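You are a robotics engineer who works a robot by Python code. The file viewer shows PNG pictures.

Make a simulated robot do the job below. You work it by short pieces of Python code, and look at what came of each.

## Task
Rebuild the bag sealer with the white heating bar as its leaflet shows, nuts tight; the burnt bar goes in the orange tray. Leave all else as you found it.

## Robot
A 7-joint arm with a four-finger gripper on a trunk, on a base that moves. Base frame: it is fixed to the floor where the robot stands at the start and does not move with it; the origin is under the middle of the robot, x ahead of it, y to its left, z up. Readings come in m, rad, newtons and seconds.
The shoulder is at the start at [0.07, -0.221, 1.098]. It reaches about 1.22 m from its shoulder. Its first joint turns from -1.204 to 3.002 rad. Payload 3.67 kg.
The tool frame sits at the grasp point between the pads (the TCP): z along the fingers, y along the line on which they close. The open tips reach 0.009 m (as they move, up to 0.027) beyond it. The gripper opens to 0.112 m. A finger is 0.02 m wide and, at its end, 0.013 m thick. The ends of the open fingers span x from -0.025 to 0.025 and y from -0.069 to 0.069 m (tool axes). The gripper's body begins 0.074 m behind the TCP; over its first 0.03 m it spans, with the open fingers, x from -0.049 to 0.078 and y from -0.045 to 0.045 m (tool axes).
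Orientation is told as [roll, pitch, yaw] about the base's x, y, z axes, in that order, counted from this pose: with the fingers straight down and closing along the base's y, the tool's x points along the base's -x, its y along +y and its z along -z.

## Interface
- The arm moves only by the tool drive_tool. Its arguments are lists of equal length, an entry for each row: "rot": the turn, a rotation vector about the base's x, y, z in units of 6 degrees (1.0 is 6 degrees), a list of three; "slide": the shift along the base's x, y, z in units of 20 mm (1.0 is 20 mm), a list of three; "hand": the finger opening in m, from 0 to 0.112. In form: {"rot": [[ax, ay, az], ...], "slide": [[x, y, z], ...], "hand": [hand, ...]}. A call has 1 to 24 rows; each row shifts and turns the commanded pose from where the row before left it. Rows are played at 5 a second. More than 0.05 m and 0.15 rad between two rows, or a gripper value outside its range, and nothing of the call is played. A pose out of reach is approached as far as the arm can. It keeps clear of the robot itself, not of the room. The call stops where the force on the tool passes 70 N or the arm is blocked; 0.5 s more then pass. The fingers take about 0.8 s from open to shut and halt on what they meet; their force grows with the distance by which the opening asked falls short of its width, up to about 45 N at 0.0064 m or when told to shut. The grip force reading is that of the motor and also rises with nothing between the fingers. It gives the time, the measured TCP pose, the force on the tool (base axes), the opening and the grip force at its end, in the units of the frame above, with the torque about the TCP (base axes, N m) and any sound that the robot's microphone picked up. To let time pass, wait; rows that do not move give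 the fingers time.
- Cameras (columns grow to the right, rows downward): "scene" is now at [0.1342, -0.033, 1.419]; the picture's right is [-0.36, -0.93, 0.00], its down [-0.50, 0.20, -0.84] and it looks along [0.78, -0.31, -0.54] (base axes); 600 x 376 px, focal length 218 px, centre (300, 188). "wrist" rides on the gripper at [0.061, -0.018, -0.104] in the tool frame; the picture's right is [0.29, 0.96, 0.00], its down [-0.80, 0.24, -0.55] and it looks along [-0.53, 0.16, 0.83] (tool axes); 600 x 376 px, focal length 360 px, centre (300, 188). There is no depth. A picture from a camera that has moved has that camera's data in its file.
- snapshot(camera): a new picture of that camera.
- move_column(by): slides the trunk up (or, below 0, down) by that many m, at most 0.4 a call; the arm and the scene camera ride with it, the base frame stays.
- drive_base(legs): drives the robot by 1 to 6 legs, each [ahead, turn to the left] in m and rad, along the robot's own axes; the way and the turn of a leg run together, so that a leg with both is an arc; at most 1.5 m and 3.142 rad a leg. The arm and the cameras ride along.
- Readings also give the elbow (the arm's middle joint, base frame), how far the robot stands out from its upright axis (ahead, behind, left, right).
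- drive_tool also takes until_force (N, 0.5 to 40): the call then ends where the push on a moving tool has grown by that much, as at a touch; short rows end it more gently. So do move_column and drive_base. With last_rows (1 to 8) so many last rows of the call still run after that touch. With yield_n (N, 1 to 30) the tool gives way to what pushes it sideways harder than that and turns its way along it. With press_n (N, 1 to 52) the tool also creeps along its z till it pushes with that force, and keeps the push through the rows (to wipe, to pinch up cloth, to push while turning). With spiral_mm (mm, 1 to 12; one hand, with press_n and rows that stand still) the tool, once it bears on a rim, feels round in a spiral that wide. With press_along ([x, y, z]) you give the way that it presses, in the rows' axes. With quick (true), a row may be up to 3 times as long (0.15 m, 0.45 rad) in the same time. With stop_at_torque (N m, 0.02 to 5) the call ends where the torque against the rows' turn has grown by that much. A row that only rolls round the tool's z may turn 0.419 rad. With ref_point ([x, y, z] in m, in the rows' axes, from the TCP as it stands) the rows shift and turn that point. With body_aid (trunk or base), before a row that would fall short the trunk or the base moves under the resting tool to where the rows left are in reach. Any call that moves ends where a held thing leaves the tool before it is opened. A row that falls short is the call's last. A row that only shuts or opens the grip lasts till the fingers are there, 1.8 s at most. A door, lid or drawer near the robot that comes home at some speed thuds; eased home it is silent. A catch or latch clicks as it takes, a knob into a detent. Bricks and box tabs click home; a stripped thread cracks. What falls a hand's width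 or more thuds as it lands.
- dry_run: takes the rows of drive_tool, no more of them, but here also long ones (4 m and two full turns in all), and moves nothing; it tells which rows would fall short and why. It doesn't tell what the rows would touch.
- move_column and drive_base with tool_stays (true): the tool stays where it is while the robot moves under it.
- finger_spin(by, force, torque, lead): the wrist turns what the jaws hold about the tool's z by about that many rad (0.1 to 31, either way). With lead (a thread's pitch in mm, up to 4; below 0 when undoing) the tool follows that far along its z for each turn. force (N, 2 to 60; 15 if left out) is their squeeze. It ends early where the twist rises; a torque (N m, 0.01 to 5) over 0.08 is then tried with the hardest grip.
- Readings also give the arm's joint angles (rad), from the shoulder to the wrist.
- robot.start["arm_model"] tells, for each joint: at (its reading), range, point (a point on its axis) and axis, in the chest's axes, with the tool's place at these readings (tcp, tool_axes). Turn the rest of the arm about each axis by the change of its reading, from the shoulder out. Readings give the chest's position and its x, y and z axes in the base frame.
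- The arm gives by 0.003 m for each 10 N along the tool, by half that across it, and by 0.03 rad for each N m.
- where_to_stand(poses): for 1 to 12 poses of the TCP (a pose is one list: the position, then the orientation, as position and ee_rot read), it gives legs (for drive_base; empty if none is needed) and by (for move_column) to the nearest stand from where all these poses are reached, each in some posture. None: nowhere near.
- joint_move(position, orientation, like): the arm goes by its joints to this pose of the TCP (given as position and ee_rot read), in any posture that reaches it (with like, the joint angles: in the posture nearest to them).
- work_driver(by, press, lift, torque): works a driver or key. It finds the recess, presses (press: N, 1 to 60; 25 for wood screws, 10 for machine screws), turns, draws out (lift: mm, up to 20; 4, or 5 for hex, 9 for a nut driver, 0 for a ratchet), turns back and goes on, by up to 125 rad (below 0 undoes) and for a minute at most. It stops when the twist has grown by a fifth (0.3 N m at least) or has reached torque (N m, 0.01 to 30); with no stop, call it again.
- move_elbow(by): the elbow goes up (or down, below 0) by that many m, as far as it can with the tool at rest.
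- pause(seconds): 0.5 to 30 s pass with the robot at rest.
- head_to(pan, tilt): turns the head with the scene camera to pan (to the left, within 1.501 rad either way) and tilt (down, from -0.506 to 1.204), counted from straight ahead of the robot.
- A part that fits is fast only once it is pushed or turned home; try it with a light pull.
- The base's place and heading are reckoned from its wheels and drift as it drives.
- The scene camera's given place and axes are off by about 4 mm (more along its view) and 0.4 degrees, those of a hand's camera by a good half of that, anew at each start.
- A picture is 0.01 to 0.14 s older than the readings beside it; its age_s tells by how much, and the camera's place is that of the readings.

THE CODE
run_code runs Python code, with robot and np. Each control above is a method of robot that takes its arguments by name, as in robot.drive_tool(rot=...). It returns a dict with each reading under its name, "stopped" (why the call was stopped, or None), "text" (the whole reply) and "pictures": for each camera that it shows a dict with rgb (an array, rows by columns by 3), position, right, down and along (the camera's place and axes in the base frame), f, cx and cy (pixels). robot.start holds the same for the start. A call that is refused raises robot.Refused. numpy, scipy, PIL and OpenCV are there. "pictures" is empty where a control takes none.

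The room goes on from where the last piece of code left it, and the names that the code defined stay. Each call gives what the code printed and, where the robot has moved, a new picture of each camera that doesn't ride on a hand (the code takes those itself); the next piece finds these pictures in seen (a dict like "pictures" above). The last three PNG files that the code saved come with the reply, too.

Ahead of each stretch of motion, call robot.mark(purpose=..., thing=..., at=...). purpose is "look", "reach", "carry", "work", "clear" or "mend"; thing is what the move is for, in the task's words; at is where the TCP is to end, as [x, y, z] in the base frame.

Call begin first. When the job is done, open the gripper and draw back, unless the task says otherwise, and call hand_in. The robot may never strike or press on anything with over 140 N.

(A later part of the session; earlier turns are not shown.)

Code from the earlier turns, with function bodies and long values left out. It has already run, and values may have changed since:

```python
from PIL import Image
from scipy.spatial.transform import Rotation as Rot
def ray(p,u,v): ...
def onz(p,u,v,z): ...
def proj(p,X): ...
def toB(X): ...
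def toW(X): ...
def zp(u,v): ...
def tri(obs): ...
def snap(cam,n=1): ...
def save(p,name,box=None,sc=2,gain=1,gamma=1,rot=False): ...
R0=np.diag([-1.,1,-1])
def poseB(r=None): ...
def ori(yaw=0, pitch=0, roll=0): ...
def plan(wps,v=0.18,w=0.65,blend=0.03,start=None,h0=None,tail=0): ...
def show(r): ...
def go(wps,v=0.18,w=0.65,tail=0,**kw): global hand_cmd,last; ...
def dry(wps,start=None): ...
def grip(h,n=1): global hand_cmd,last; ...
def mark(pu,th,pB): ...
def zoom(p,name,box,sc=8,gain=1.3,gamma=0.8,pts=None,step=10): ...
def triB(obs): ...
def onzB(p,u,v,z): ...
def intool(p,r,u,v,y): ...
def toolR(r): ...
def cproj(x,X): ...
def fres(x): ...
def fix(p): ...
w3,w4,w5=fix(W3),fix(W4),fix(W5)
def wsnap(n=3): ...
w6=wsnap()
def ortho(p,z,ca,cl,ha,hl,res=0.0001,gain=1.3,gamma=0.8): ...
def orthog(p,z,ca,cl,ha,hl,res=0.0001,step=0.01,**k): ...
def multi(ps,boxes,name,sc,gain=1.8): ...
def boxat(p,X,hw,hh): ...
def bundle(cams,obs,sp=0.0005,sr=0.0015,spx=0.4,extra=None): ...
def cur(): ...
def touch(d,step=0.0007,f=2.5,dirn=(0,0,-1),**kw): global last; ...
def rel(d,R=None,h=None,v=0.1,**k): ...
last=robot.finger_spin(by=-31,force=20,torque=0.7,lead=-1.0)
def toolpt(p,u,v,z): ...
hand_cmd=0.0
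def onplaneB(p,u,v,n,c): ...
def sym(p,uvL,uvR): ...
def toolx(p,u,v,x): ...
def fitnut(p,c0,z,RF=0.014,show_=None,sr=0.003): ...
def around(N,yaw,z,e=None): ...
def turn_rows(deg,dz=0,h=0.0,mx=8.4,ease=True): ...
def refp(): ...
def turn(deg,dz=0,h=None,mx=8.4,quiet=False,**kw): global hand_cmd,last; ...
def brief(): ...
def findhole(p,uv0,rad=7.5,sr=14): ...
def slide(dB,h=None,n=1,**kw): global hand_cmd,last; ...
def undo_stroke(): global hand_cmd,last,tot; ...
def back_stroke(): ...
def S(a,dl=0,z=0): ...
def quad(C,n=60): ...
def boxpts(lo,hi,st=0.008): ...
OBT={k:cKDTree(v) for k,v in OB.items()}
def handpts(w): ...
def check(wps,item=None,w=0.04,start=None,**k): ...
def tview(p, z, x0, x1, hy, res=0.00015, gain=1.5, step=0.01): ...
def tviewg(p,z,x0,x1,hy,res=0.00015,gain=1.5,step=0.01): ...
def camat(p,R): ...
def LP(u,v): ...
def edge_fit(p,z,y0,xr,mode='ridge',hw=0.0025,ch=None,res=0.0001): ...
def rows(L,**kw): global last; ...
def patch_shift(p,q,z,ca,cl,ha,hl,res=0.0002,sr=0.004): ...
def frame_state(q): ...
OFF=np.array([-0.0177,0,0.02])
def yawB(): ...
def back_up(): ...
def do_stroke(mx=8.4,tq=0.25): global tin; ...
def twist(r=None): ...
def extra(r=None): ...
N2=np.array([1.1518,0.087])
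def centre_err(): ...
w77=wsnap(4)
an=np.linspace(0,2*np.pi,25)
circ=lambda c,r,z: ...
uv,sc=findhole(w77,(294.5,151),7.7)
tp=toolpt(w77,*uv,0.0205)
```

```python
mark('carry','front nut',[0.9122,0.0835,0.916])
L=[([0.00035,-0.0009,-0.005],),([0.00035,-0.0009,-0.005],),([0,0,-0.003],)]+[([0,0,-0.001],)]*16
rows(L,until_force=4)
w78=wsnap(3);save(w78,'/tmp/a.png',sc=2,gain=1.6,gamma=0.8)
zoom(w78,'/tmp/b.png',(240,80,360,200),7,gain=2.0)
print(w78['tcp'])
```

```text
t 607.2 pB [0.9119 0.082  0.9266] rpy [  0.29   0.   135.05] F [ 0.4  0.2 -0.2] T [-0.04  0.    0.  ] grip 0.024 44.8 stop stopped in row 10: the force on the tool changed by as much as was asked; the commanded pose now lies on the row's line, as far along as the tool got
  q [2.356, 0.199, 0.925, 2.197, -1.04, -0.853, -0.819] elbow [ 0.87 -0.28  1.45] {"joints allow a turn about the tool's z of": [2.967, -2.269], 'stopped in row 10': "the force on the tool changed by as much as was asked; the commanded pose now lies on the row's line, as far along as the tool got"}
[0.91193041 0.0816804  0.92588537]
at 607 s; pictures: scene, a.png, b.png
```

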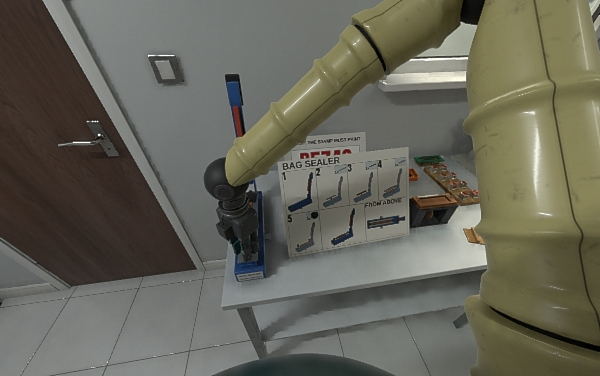

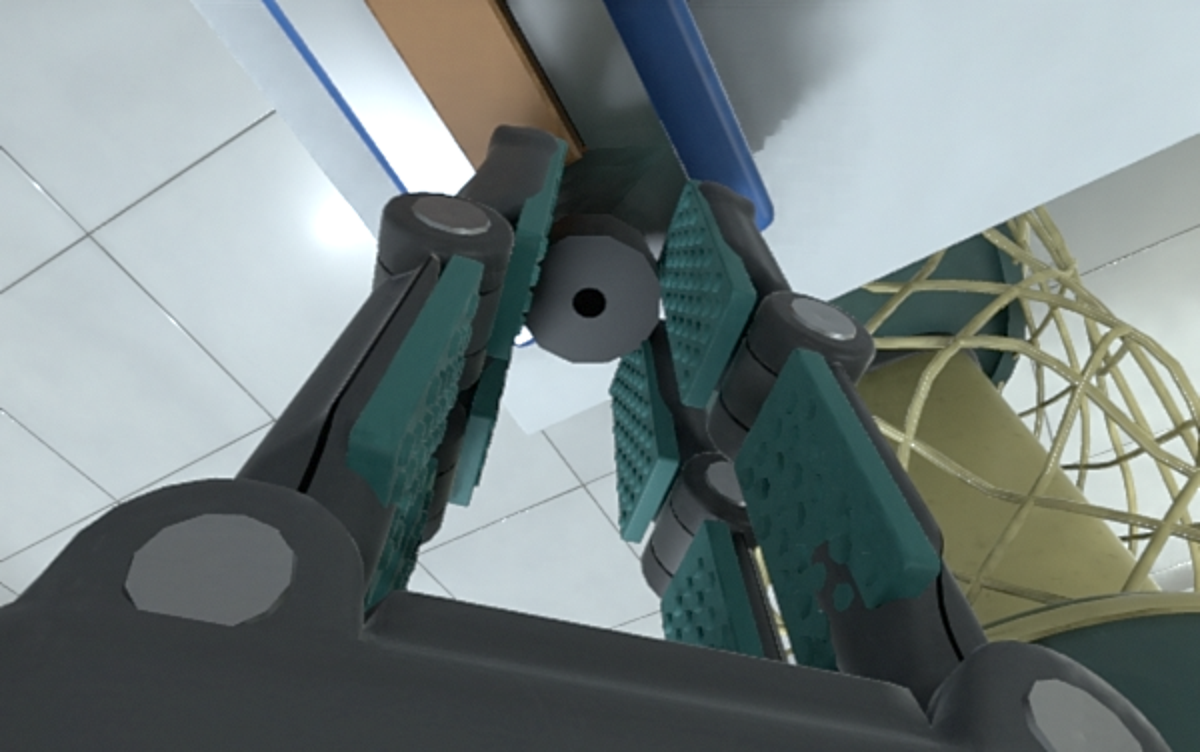

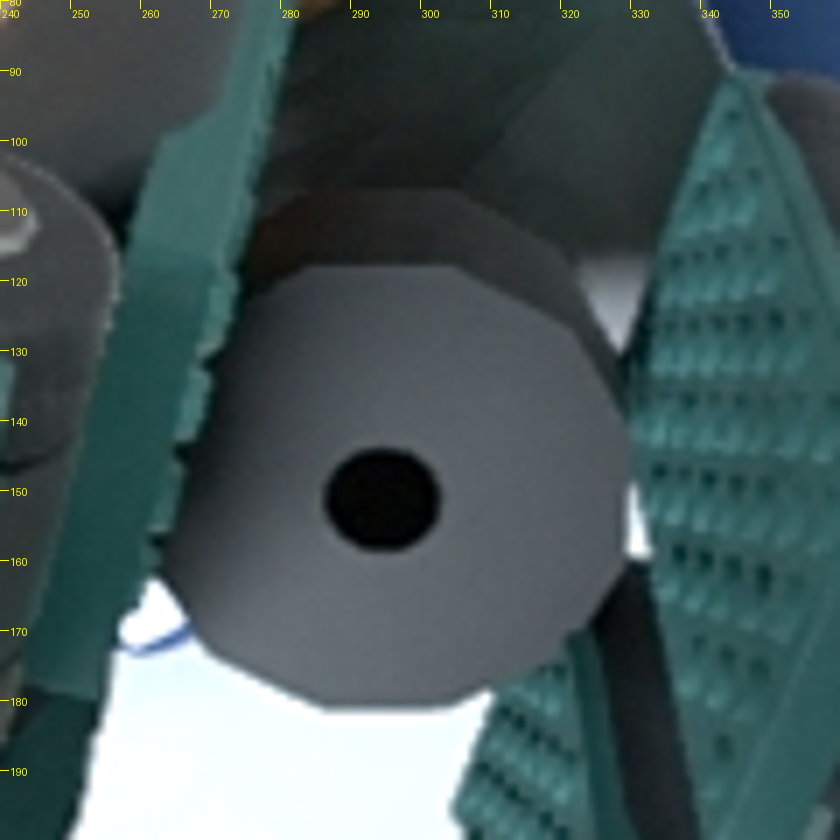

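```python
A=orthog(w77,0.8774,0.93,0.084,0.045,0.04,0.00012,gain=1.5);B_=orthog(w78,0.8774,0.93,0.084,0.045,0.04,0.00012,gain=1.5)
Image.fromarray(np.hstack([A,B_])).save('/tmp/a.png')
print(w78['tcp']+w78['R']@tp)
ps=np.array([wsnap(1)['tcp'] for i in range(8)]);print(ps.mean(0),ps.std(0))
```

```text
[0.91005371 0.08278566 0.9053833 ]
[0.91193041 0.0816804  0.92588537] [0. 0. 0.]
at 607 s; pictures: a.png
```

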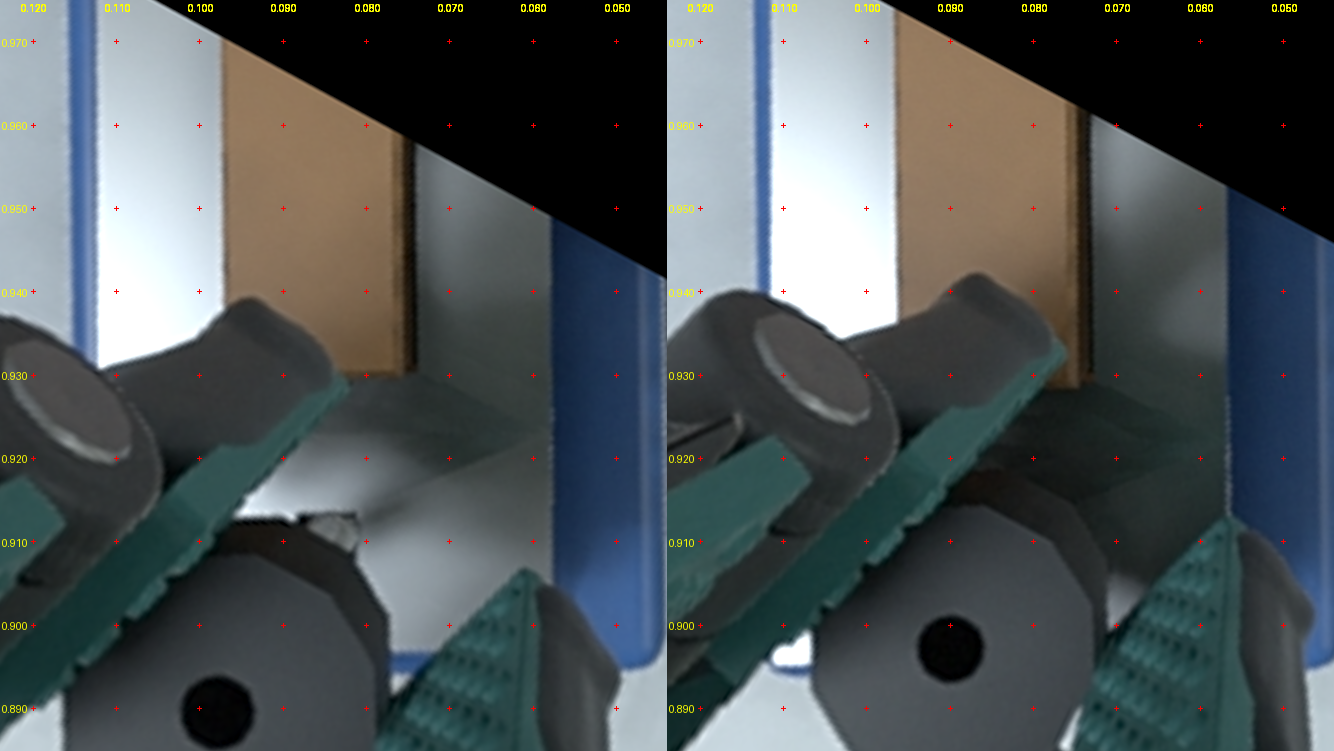

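```python
L=[([-0.0001,0.0011,0],)]+[([0,0,-0.0009],)]*14
rows(L,until_force=4)
w79=wsnap(3)
A=orthog(w77,0.8774,0.93,0.084,0.045,0.04,0.00012,gain=1.5);B_=orthog(w79,0.8774,0.93,0.084,0.045,0.04,0.00012,gain=1.5)
Image.fromarray(np.hstack([A,B_])).save('/tmp/a.png')
uv,sc=findhole(w79,(294.5,151),7.7);print(uv,sc)
print(w79['tcp'],w79['tcp']+w79['R']@tp)
```

```text
t 608.8 pB [0.9119 0.0839 0.9243] rpy [  0.29   0.   135.05] F [-1.6 -1.   0.4] T [ 0.02  0.04 -0.03] grip 0.024 45.1 stop stopped in row 5: the force on the tool changed by as much as was asked; the commanded pose now lies on the row's line, as far along as the tool got
  q [2.356, 0.194, 0.925, 2.196, -1.038, -0.852, -0.817] elbow [ 0.87 -0.29  1.45] {"joints allow a turn about the tool's z of": [2.967, -2.269], 'stopped in row 5': "the force on the tool changed by as much as was asked; the commanded pose now lies on the row's line, as far along as the tool got"}
(np.float64(294.75), np.float64(151.5)) 1.76
[0.91001254 0.08385473 0.92405176] [0.90813999 0.0849355  0.90354974]
at 609 s; pictures: scene, a.png
```

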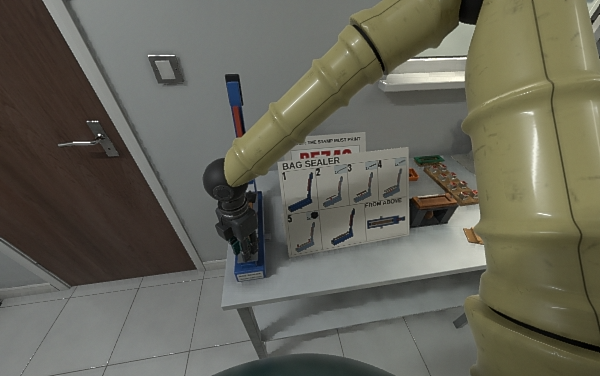

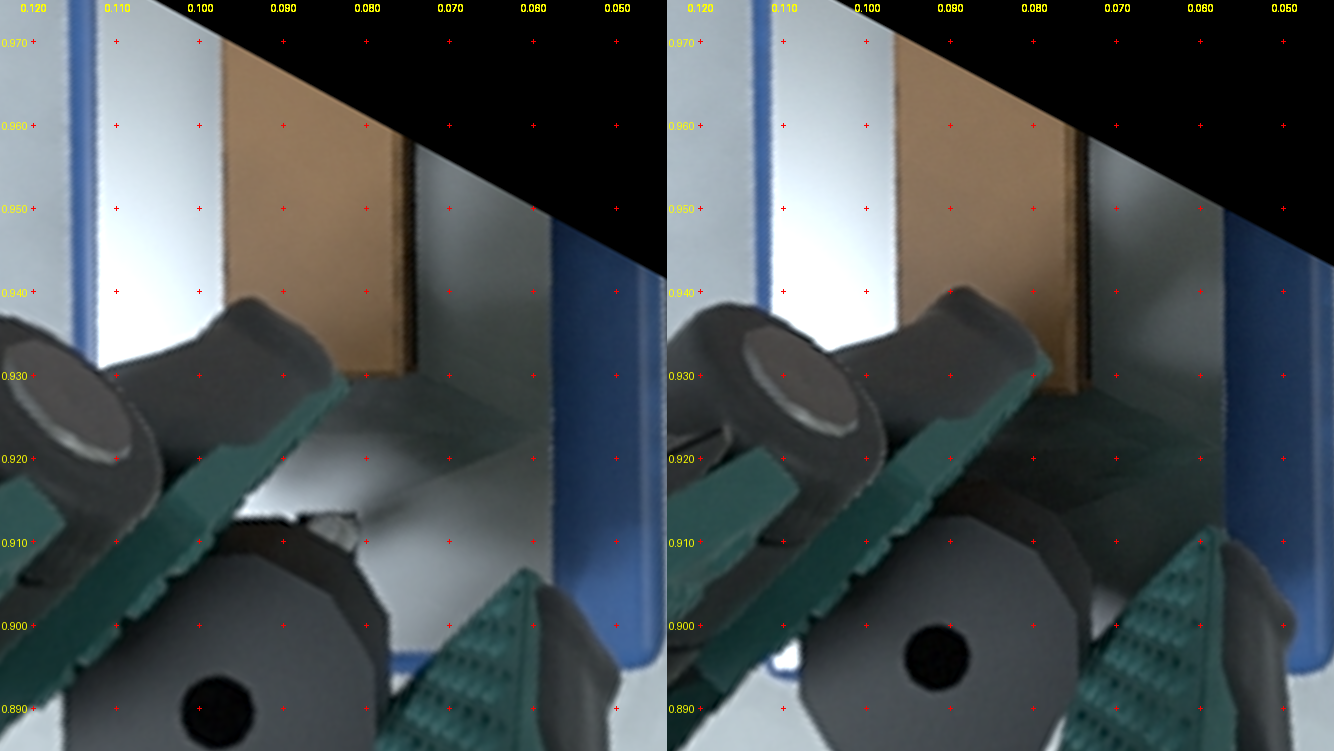

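```python
rows([([0,0,0],)]*4,press_n=6,spiral_mm=2)
print(last['text'])
w80=wsnap(3)
A=orthog(w77,0.8774,0.93,0.084,0.045,0.04,0.00012,gain=1.5);B_=orthog(w80,0.8774,0.93,0.084,0.045,0.04,0.00012,gain=1.5)
Image.fromarray(np.hstack([A,B_])).save('/tmp/a.png')
uv,sc=findhole(w80,(294.5,151),7.7);print(uv,sc)
print(w80['tcp'],w80['tcp']+w80['R']@tp)
zoom(w80,'/tmp/b.png',(240,80,360,200),7,gain=2.0)
```

```text
t 611.9 pB [0.911  0.0838 0.9148] rpy [  0.52   0.   135.1 ] F [-0.4  0.6  1. ] T [-0.07  0.08  0.01] grip 0.024 44.6 stop stopped in row 4: it sank and bears again, or is held from two sides; the commanded pose is now the measured one
  q [2.349, 0.183, 0.913, 2.197, -1.049, -0.836, -0.81] elbow [ 0.87 -0.28  1.45] {'mean force': [-1.24, -0.68, 3.03], "joints allow a turn about the tool's z of": [2.967, -2.269], 'the tool went since the first touch': [-0.001, -0.0003, -0.0094], 'stopped in row 4': 'it sank and bears again, or is held from two sides; the commanded pose is now the measured one'}
time: 611.9
position: [0.863, -0.3036, 0.9148]
ee_rot: [0.009, 0.0, 1.928]
force: [-0.1, 0.7, 1.0]
mean force: [-1.24, -0.68, 3.03]
ft_torque: [-0.03, 0.1, 0.01]
grip_width: 0.024
gripper_force: 44.6
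joint angles: [2.349, 0.183, 0.913, 2.197, -1.049, -0.836, -0.81]
elbow: [0.6741, -0.6182, 1.4475]
joints allow a turn about the tool's z of: [2.967, -2.269]
the tool went since the first touch: [-0.001, -0.0003, -0.0094]
trunk travel left (down, up): [-0.549, 0.291]
robot x, y, heading: [0.3772, -0.1711, -0.418]
stands out: [0.575, 0.28, 0.3, 0.382]
chest position: [0.3803, -0.1714, 1.1007]
chest axes: [[0.9128, -0.4084, -0.0001], [0.4084, 0.9128, 0.0002], [0.0, -0.0002, 1.0]]
head pan, tilt: [-0.15, 0.7]
stopped in row 4: it sank and bears again, or is held from two sides; the commanded pose is now the measured one
(np.float64(294.75), np.float64(151.25)) 1.56
[0.91062348 0.08432803 0.91554657] [0.9086642  0.08538742 0.89505026]
at 612 s; pictures: scene, a.png, b.png
```

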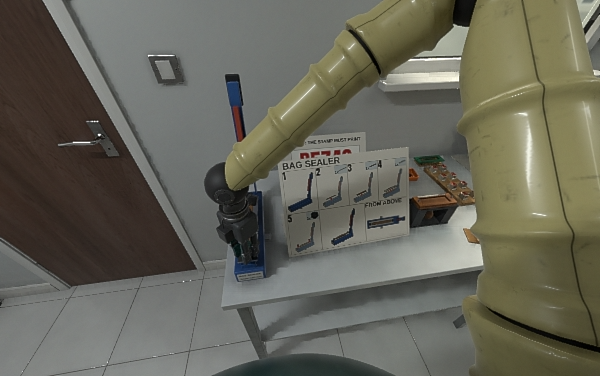

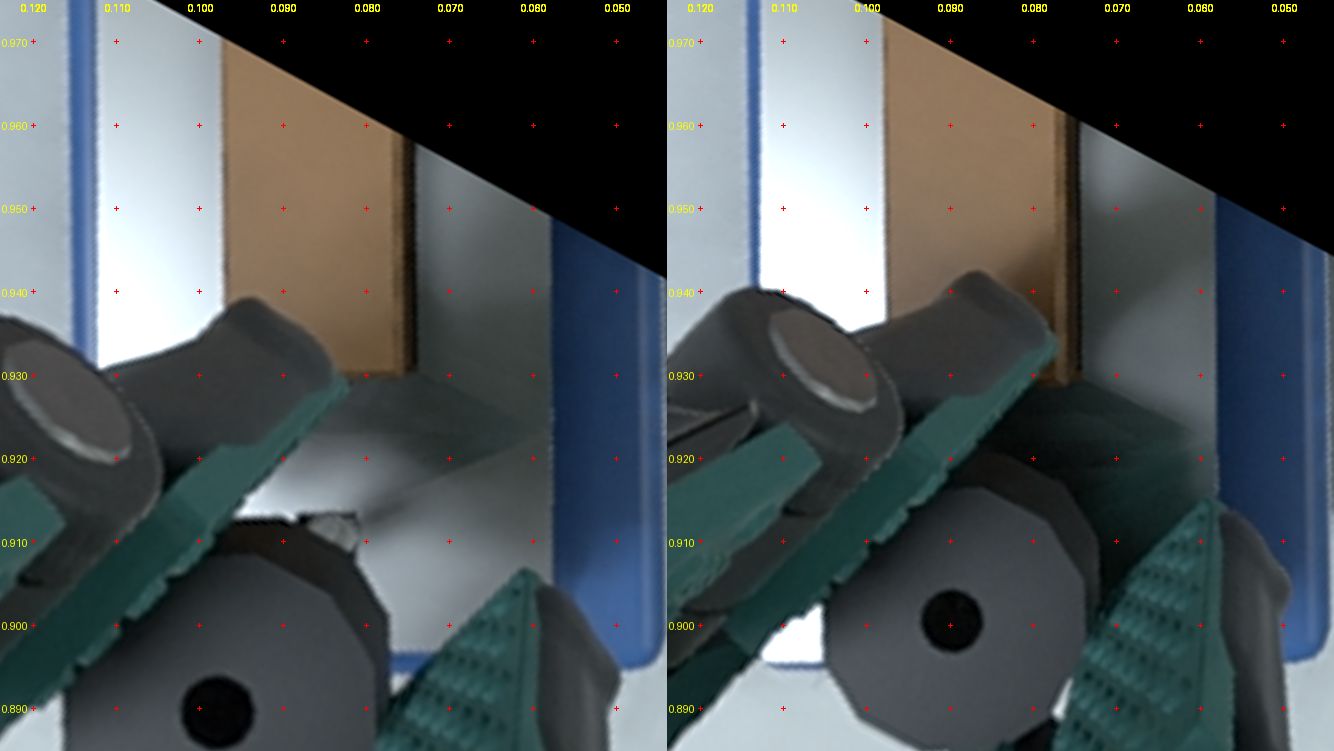

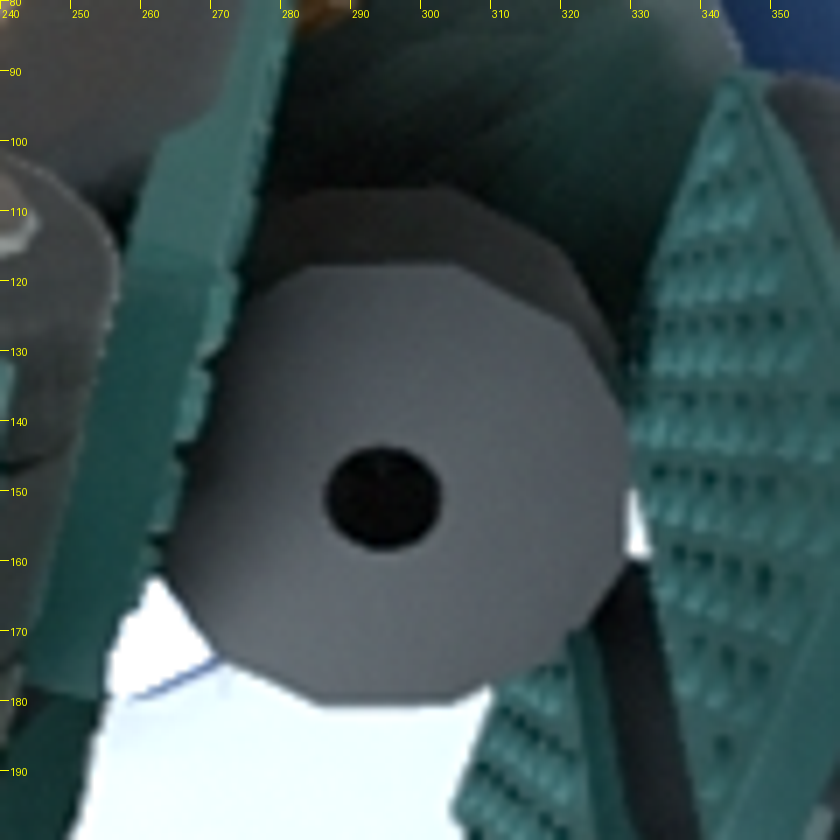

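```python
OFF_rear=OFF.copy();OFF=np.array([-0.0018,0.0004,0.02])
mark('work','front nut',[0.9095,0.0845,0.912])
y0=yawB()
turn(-90,-0.0004,stop_at_torque=0.3)
tf=y0-yawB();print(tf)
w81=wsnap(3)
uv,sc=findhole(w81,(294.5,151),7.7);print(uv,sc)
print(w81['tcp'],w81['tcp']+w81['R']@toolpt(w81,*uv,0.0198))
save(w81,'/tmp/a.png',sc=2,gain=1.6,gamma=0.8)
```

```text
t 614.7 axis [0.912  0.0849 0.895 ] rpy [ 0.5 -0.4 44.7] F [ 5.5 -1.2  1.1] T [0.04 0.02 0.02] g 0.024 None 
90.35544429213084
(np.float64(294.75), np.float64(151.0)) 0.61
[0.91059892 0.08321109 0.91526689] [0.91152174 0.08468888 0.89547856]
at 615 s; pictures: scene, a.png
```

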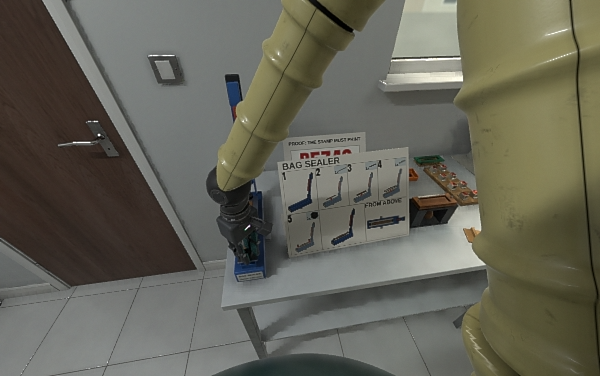

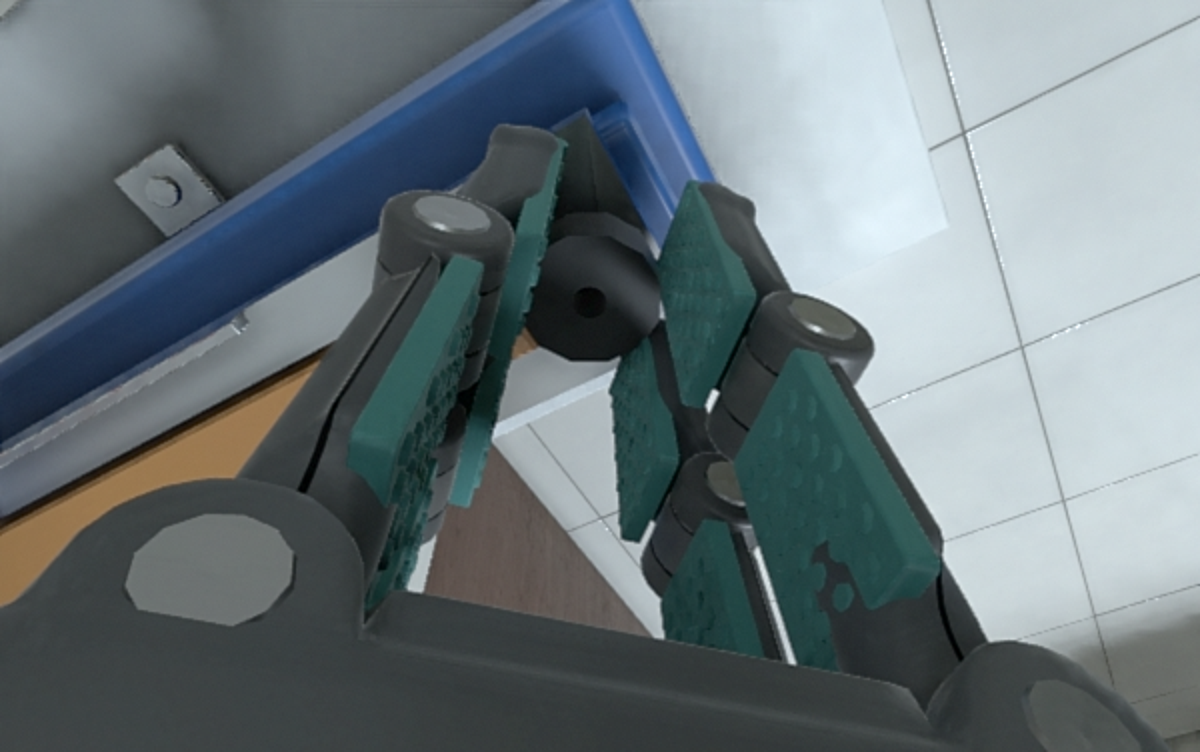

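```python
print(cur())
slide([0,0,0],0.036)
c=cur();d=np.array([0.9114,0.0842,0.9163])-np.array([0.9103,0.0833,0.9151]);print(c,d)
slide(d)
w82=wsnap(2);uv,sc=findhole(w82,(294.5,147),7.7);print(uv,sc,w82['tcp'],toolpt(w82,*uv,w82['tcp'][2]-0.8952))
last=robot.finger_spin(by=12,force=15,lead=1.0);show(last);print(last['text'])
w83=wsnap(2);uv,sc=findhole(w83,(294.5,147),7.7);print(uv,sc,w83['tcp'],toolpt(w83,*uv,w83['tcp'][2]-0.8933))
save(w83,'/tmp/a.png',sc=2,gain=1.6,gamma=0.8)
multi([w82,w83],[(240,80,360,200)]*2,'/tmp/b.png',6)
```

```text
[0.91083333 0.08318992 0.91513344]
[0.91113368 0.0830367  0.91504527] [0.0011 0.0009 0.0012]
(np.float64(292.0), np.float64(149.5)) 0.71 [0.91009899 0.0850085  0.91711757] [-0.00234032 -0.0006708   0.02191757]
t 649.8 pB [0.9094 0.0847 0.9135] rpy [ 1.09 -0.   76.83] F [-0.1 -0.2  0.1] T [ 0.01  0.03 -0.02] grip 0.0364 0.2 stop None
  q [2.445, 0.101, 0.815, 2.197, -0.895, -0.709, 0.079] elbow [ 0.84 -0.24  1.49] {'mean force': [0.24, -0.67, -1.43], 'fingers rolled': 12.008, 'strokes': 5}
time: 649.8
position: [0.8619, -0.3021, 0.9135]
ee_rot: [0.019, 0.0, 0.911]
force: [-0.2, -0.1, 0.1]
mean force: [0.24, -0.67, -1.43]
ft_torque: [0.02, 0.02, -0.02]
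grip_width: 0.0364
gripper_force: 0.2
joint angles: [2.445, 0.101, 0.815, 2.197, -0.895, -0.709, 0.079]
elbow: [0.6647, -0.5705, 1.4865]
trunk travel left (down, up): [-0.55, 0.29]
robot x, y, heading: [0.3772, -0.1711, -0.418]
stands out: [0.549, 0.28, 0.3, 0.343]
chest position: [0.3804, -0.1716, 1.1012]
chest axes: [[0.9128, -0.4084, -0.0003], [0.4084, 0.9128, 0.0003], [0.0001, -0.0004, 1.0]]
head pan, tilt: [-0.15, 0.7]
fingers rolled: 12.008
strokes: 5
(np.float64(292.75), np.float64(148.25)) 0.92 [0.90921431 0.08465678 0.915092  ] [-0.00165863 -0.00055877  0.021792  ]
at 650 s; pictures: scene, a.png, b.png
```

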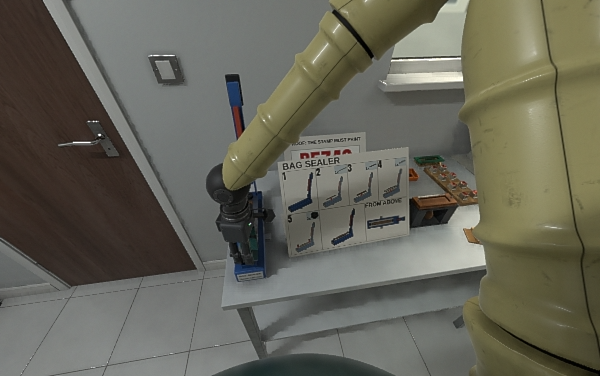

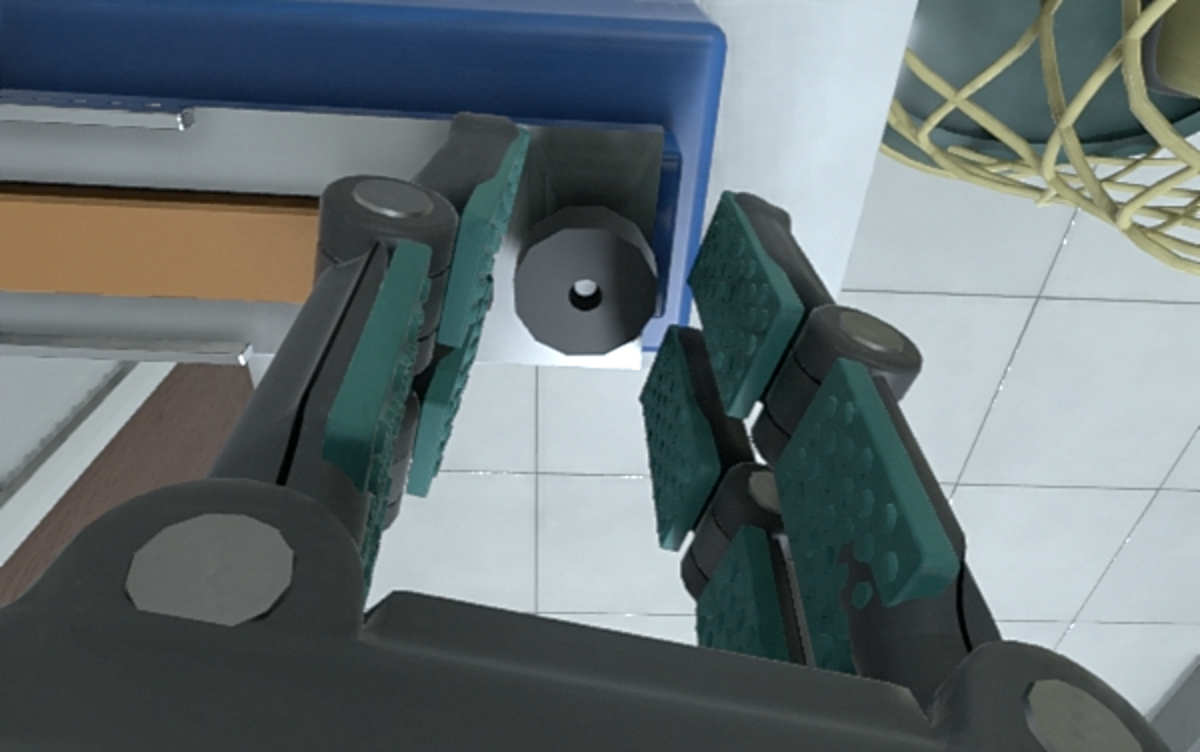

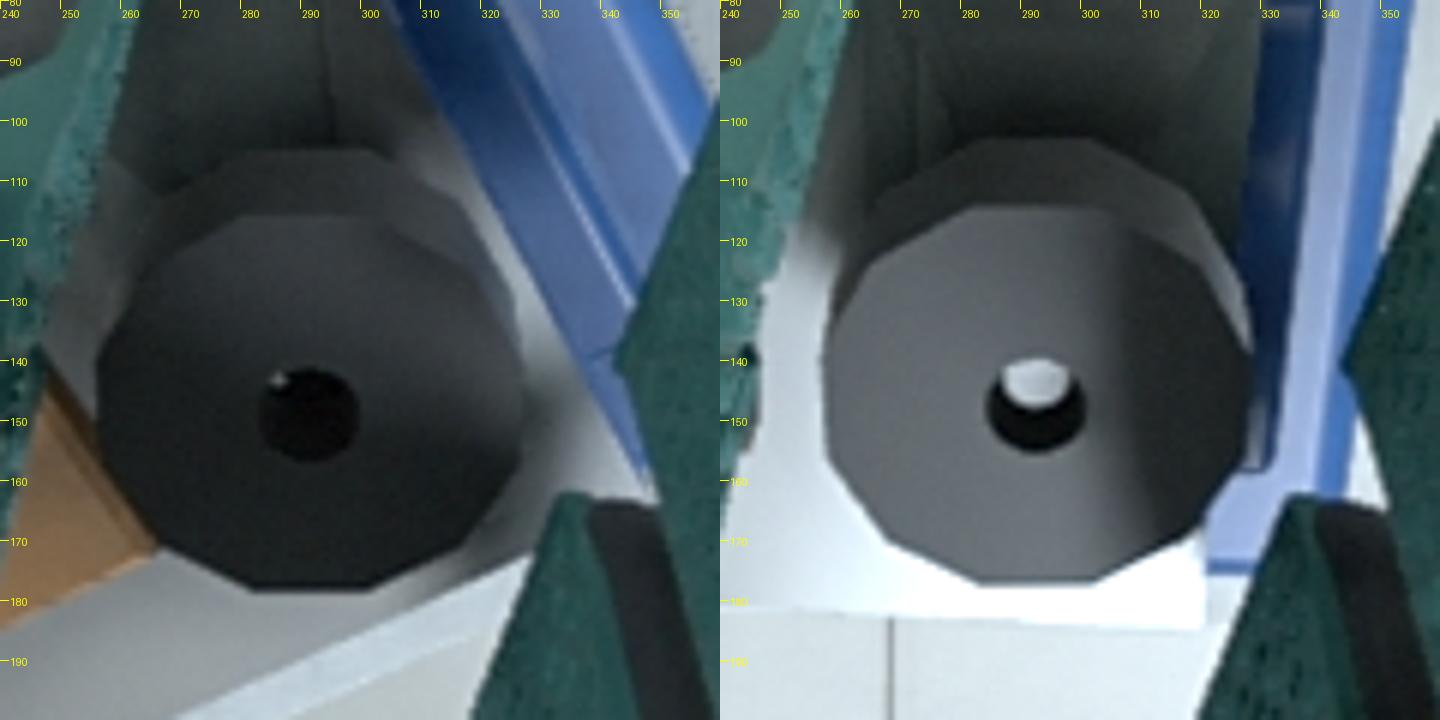

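```python
last=robot.finger_spin(by=14,force=15,lead=1.0,torque=0.55);show(last);print(last['text'])
hand_cmd=0.036
w84=wsnap(3);uv,sc=findhole(w84,(294.5,147),7.7);print(uv,sc,w84['tcp'],toolpt(w84,*uv,w84['tcp'][2]-0.8915))
save(w84,'/tmp/a.png',sc=2,gain=1.6,gamma=0.8)
multi([w83,w84],[(240,80,360,200)]*2,'/tmp/b.png',6)
```

```text
t 699.1 pB [0.9108 0.0833 0.9107] rpy [  -0.69   -0.52 -171.32] F [ 0.5 -0.2  0.9] T [0.04 0.01 0.03] grip 0.0359 0.0 stop it turns too hard, or the strokes slip, at about 0.32 N m
  q [2.201, 0.284, 1.04, 2.201, -1.189, -0.979, -1.651] elbow [ 0.91 -0.33  1.39] {'mean force': [0.04, 0.58, -0.02], 'fingers rolled': 11.484, 'strokes': 9}
time: 699.1
position: [0.8626, -0.304, 0.9107]
ee_rot: [-0.012, -0.009, 2.863]
force: [0.4, -0.4, 0.9]
mean force: [0.04, 0.58, -0.02]
ft_torque: [0.04, -0.01, 0.03]
grip_width: 0.0359
gripper_force: 0.0
joint angles: [2.201, 0.284, 1.04, 2.201, -1.189, -0.979, -1.651]
elbow: [0.691, -0.6783, 1.3857]
trunk travel left (down, up): [-0.548, 0.292]
robot x, y, heading: [0.3772, -0.1712, -0.418]
stands out: [0.587, 0.28, 0.3, 0.428]
chest position: [0.3803, -0.1706, 1.0986]
chest axes: [[0.9128, -0.4085, -0.0002], [0.4085, 0.9128, 0.0002], [0.0001, -0.0003, 1.0]]
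head pan, tilt: [-0.15, 0.7]
fingers rolled: 11.484
strokes: 9
stopped: it turns too hard, or the strokes slip, at about 0.32 N m
(np.float64(293.5), np.float64(151.5)) 0.29 [0.9110351  0.08453215 0.91180852] [-0.002197   -0.00007528  0.02030852]
at 699 s; pictures: scene, a.png, b.png
```

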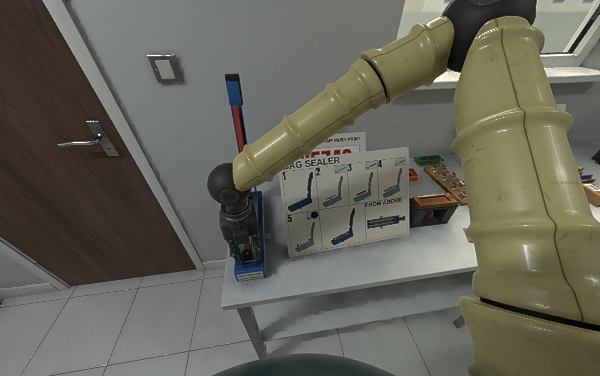

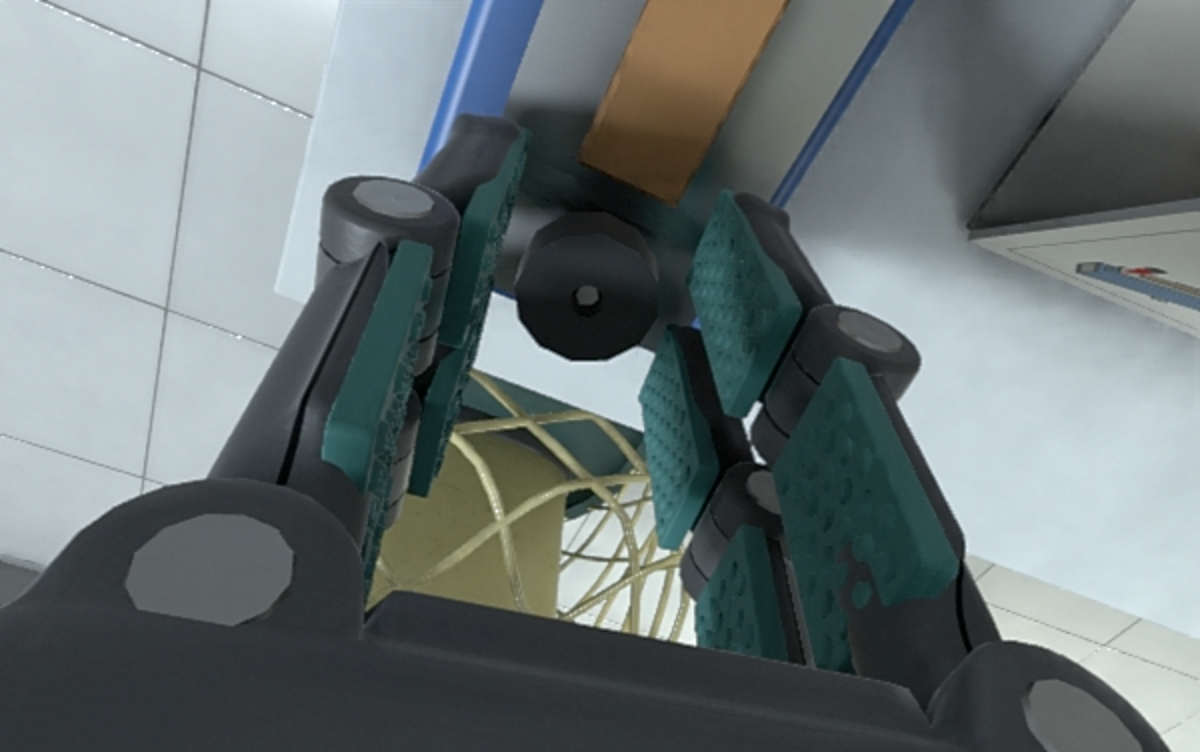

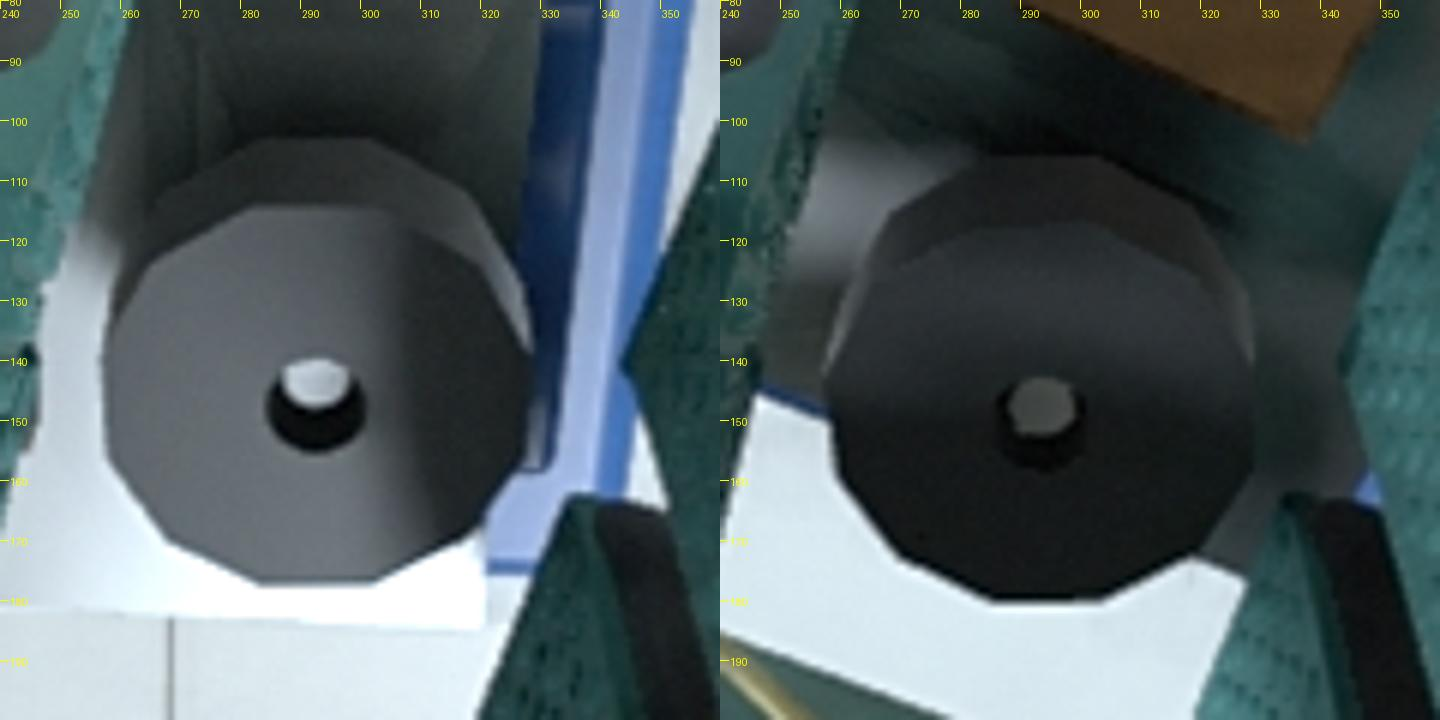

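```python
for n in ['w4','w5','w6','w7','w13','w14']:
    p=globals().get(n)
    if p is None: continue
    try: print(n,p['tcp'].round(4),Rot.from_matrix(p['R']@R0.T).as_euler('xyz',degrees=True).round(1),proj(p,toW([0.9112,0.0838,0.8915])).round(1),proj(p,toW([1.1518,0.087,0.8915])).round(1))
    except Exception as e: print(n,e,p.keys())
def hb(p,N,h=20):
    u,v=proj(p,toW([N[0],N[1],0.8915]));return (int(u-h),int(v-h),int(u+h),int(v+h))
multi([w5,w6,w84],[hb(p,(0.9112,0.0838)) for p in [w5,w6,w84]],'/tmp/a.png',12,gain=2.5)
print(fitnut(w84,(0.9095,0.084),0.8915,RF=0.01352))
```

```text
w4 [0.9069 0.0957 1.0012] [-0.1  0.3 -0.1] [275.8  79.9] [214.9 323.8]
w5 [0.9114 0.0831 0.9387] [ 0.1 -0.5  0. ] [297.6 118.6] [216.2 386.1]
w6 [0.9107 0.0829 0.9062] [ 0.1 -0.1  0.1] [297.1 155.3] [206.9 434. ]
w7 [0.911  0.0831 0.9062] [-0.5  0.4  7.6] [296.9 155.1] [162.6 429.7]
w13 [1.0922 0.0889 0.9646] [-0.4  0.1 -0.1] [ 490.3 -601.1] [265.9 191.6]
w14 [1.1337 0.0923 0.9129] [  0.4  -0.  -14. ] [  311.3 -4198.2] [280.4 183.7]
(array([0.9087, 0.0846]), np.float64(28.5), np.float64(3.35))
at 699 s; pictures: a.png
```

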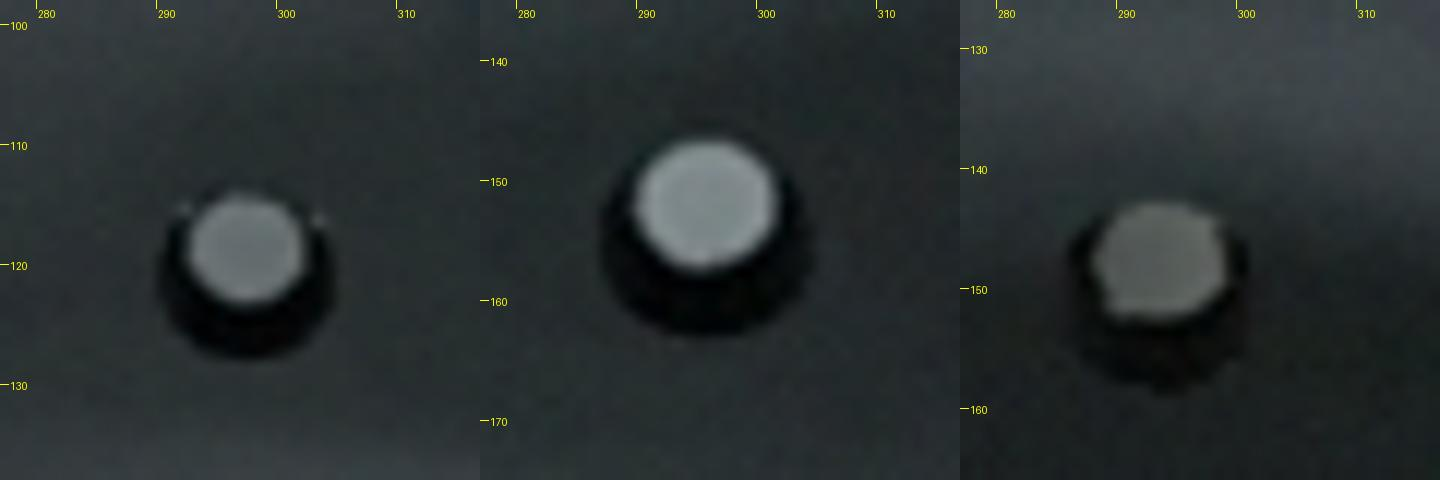

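```python
OFF=np.array([-0.002,0.0,0.02])
slide([0,0,0.0003],0.0);brief();print(twist())
w85=wsnap(3);print(fitnut(w85,(0.909,0.0846),0.8915,RF=0.01352),yawB())
turn(-17,0,mx=0.72,stop_at_torque=0.5);print(twist(),extra())
w86=wsnap(3);print(fitnut(w86,(0.909,0.0846),0.8915,RF=0.01352),yawB())
multi([w85,w86],[(240,80,360,200)]*2,'/tmp/b.png',6,gain=2.5)
```

```text
t 699.7 axis [0.9084 0.0834 0.8907] rpy [  -0.8   -0.6 -171.2] F [-1.4 -0.6  0.8] T [-0.    0.03  0.09] g 0.0252 None 
0.089
(array([0.9088, 0.0842]), np.float64(25.5), np.float64(2.64)) -171.21040650439375
Traceback (most recent call last):
  File "code99", line 4, in <module>
    turn(-17,0,mx=0.72,stop_at_torque=0.5);print(twist(),extra())
    ~~~~^^^^^^^^^^^^^^^^^^^^^^^^^^^^^^^^^^
  File "code26", line 14, in turn
    last=robot.drive_tool(**turn_rows(deg,dz,hand_cmd,mx),ref_point=refp(),**kw)
Refused: rot must be a list of 1 to 24 entries
at 700 s; pictures: scene
```

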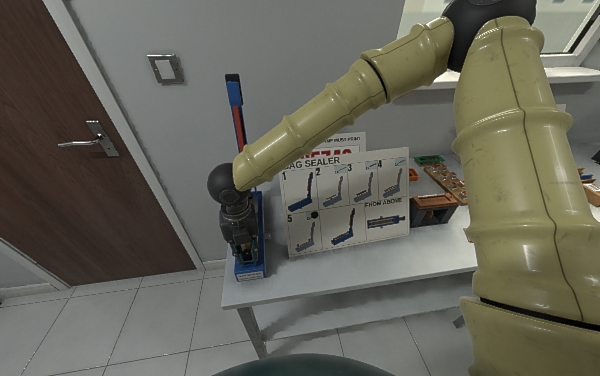

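```python
deg=-15
while len(turn_rows(deg,0,0,0.72)['hand'])>24: deg+=1
print(deg)
turn(deg,0,mx=0.72,stop_at_torque=0.42);print(twist(),extra())
w86=wsnap(3);print(fitnut(w86,(0.909,0.0846),0.8915,RF=0.01352),yawB())
multi([w84,w85,w86],[(250,100,340,190)]*3,'/tmp/b.png',6,gain=3)
```

```text
-15
t 703.5 axis [0.9083 0.0836 0.8907] rpy [  -0.5   -0.6 -176.7] F [-0.5  3.1  0.3] T [-0.03 -0.   -0.02] g 0.0252 stopped in row 10: the torque grew by the amount asked; the commanded pose is now the measured one 
-0.013 {'stopped in row 10': 'the torque grew by the amount asked; the commanded pose is now the measured one'}
(array([0.9086, 0.0828]), np.float64(19.5), np.float64(2.52)) -176.65350555813654
at 704 s; pictures: scene, b.png
```

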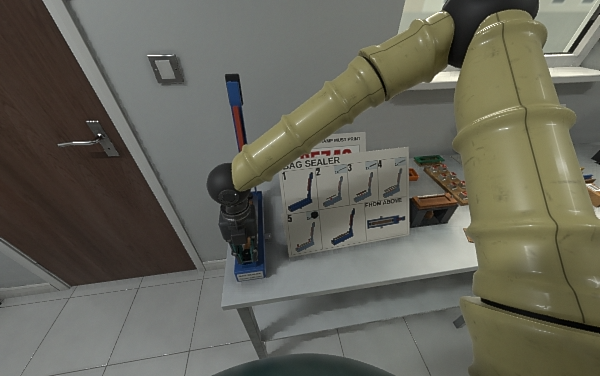

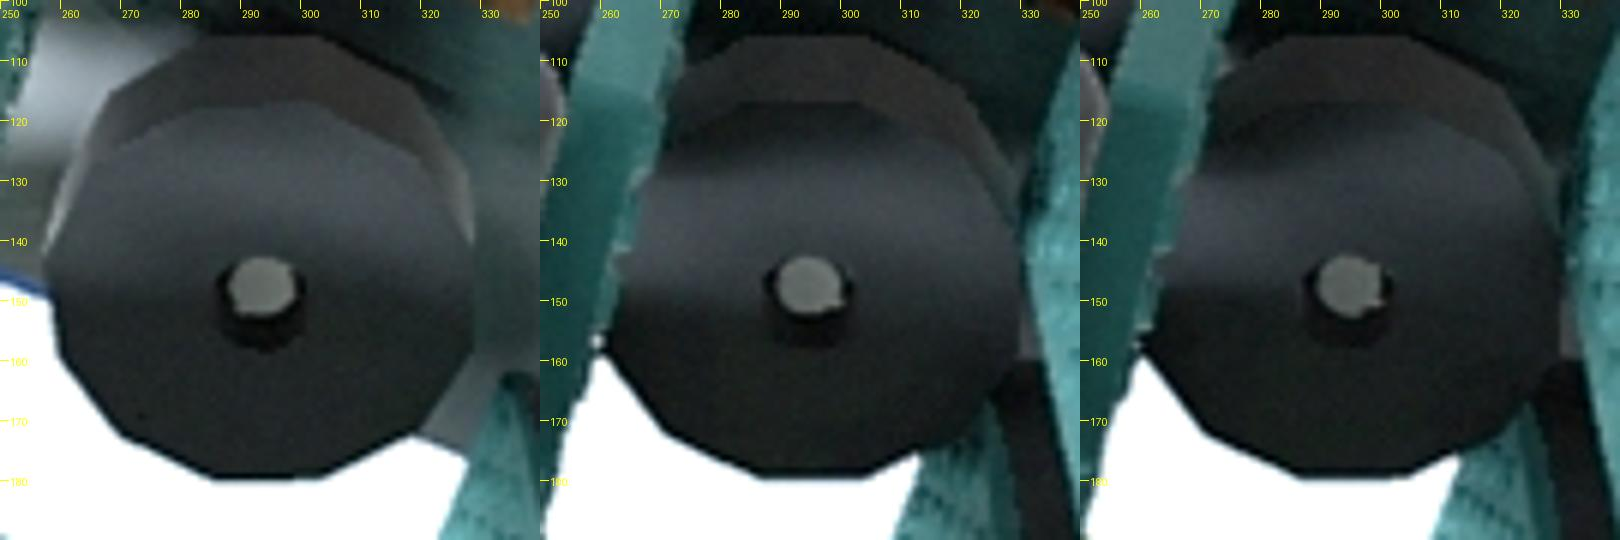

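```python
c=cur()
pathR=[([c[0],c[1],0.935],183.0,0.037,0.08),([0.96,0.10,0.96],110,0.037),([1.06,0.088,0.955],44,0.037),(around(N2,38.5,0.932),38.5,0.037,0.12)]
check(pathR,None,0.037,h0=0.037);dry(pathR)
```

```text
26 rows {('hand', 'sealer'): (0.036, 0), ('hand', 'rail'): (0.001, 0), ('hand', 'leaf'): (0.005, 24), ('hand', 'lever'): (0.005, 25)}
every row is in reach
at 704 s; pictures: scene
```

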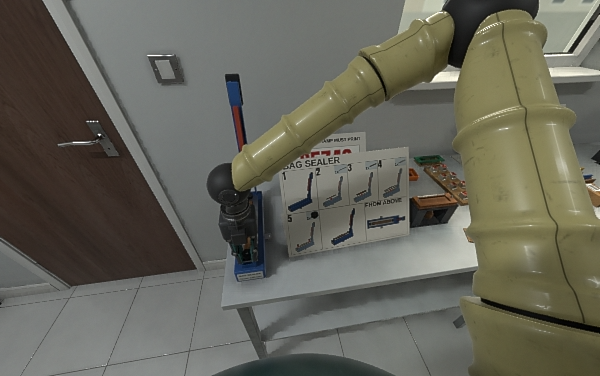

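```python
def clr(p,yaw,w=0.037):
    X=np.array(p)+handpts(w)@(ori(yaw)@R0).T
    return {o:round(float(t.query(X)[0].min()),3) for o,t in OBT.items() if o in('leaf','lever')}
for y in (46,38.5,25,8.5,-20,-44):
    print(y,[clr(around(N2,y,z),y) for z in (0.9124,0.932)])
pathR=[([c[0],c[1],0.935],183.0,0.037,0.08),([0.95,0.105,0.96],110,0.037),([1.05,0.10,0.955],35,0.037),(around(N2,8.5,0.932),8.5,0.037,0.12)]
check(pathR,None,0.037,h0=0.037);dry(pathR)
```

```text
46 [{'leaf': 0.014, 'lever': 0.002}, {'leaf': 0.014, 'lever': 0.003}]
38.5 [{'leaf': 0.008, 'lever': 0.004}, {'leaf': 0.008, 'lever': 0.005}]
25 [{'leaf': 0.021, 'lever': 0.01}, {'leaf': 0.021, 'lever': 0.014}]
8.5 [{'leaf': 0.048, 'lever': 0.02}, {'leaf': 0.049, 'lever': 0.024}]
-20 [{'leaf': 0.068, 'lever': 0.012}, {'leaf': 0.068, 'lever': 0.017}]
-44 [{'leaf': 0.067, 'lever': 0.002}, {'leaf': 0.067, 'lever': 0.003}]
27 rows {('hand', 'sealer'): (0.036, 0), ('hand', 'rail'): (0.001, 0), ('hand', 'leaf'): (0.047, 24), ('hand', 'lever'): (0.024, 26)}
every row is in reach
at 704 s; pictures: scene
```

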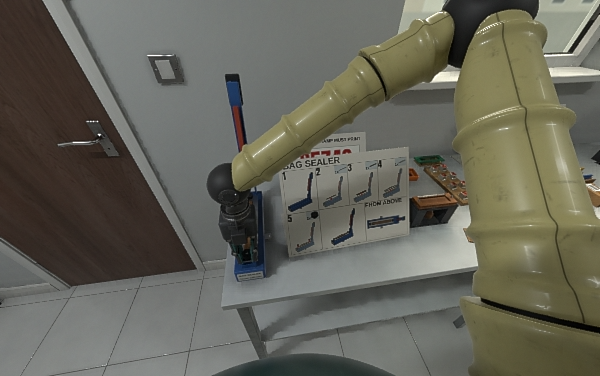

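```python
mark('reach','rear nut',around(N2,8.5,0.9124))
slide([0,0,0],0.037)
w87=wsnap(3);print(fitnut(w87,(0.909,0.0836),0.8915,RF=0.01352))
c=cur()
pathR=[([c[0],c[1],0.935],183.0,0.037,0.08),([0.95,0.105,0.96],110,0.037),([1.05,0.10,0.955],35,0.037),(around(N2,8.5,0.932),8.5,0.037,0.14)]
print(len(plan(pathR,0.2,0.73)['hand']))
go(pathR,v=0.2,w=0.73)
OFF=OFF_rear.copy()
w88=wsnap(3);save(w88,'/tmp/a.png',sc=2,gain=1.6,gamma=0.8)
print(fitnut(w88,N2,0.8916,RF=0.01352,show_='/tmp/b.png'),w88['tcp'])
```

```text
(array([0.9088, 0.083 ]), np.float64(21.0), np.float64(3.61))
24
t 709.3 pB [1.134  0.0844 0.9325] rpy [-0.11  0.06  8.42] F [ 0.3  0.9 -0.7] T [ 0.01 -0.   -0.01] grip 0.0372 0.1 stop None
  q [2.424, -0.096, 0.504, 1.703, -0.365, -0.791, 0.576] elbow [ 0.85 -0.15  1.47] {"joints allow a turn about the tool's z of": [0.873, -4.189]}
(array([1.1518, 0.0884]), np.float64(10.5), np.float64(2.55)) [1.13360406 0.08562543 0.93253907]
at 709 s; pictures: scene, a.png, b.png
```

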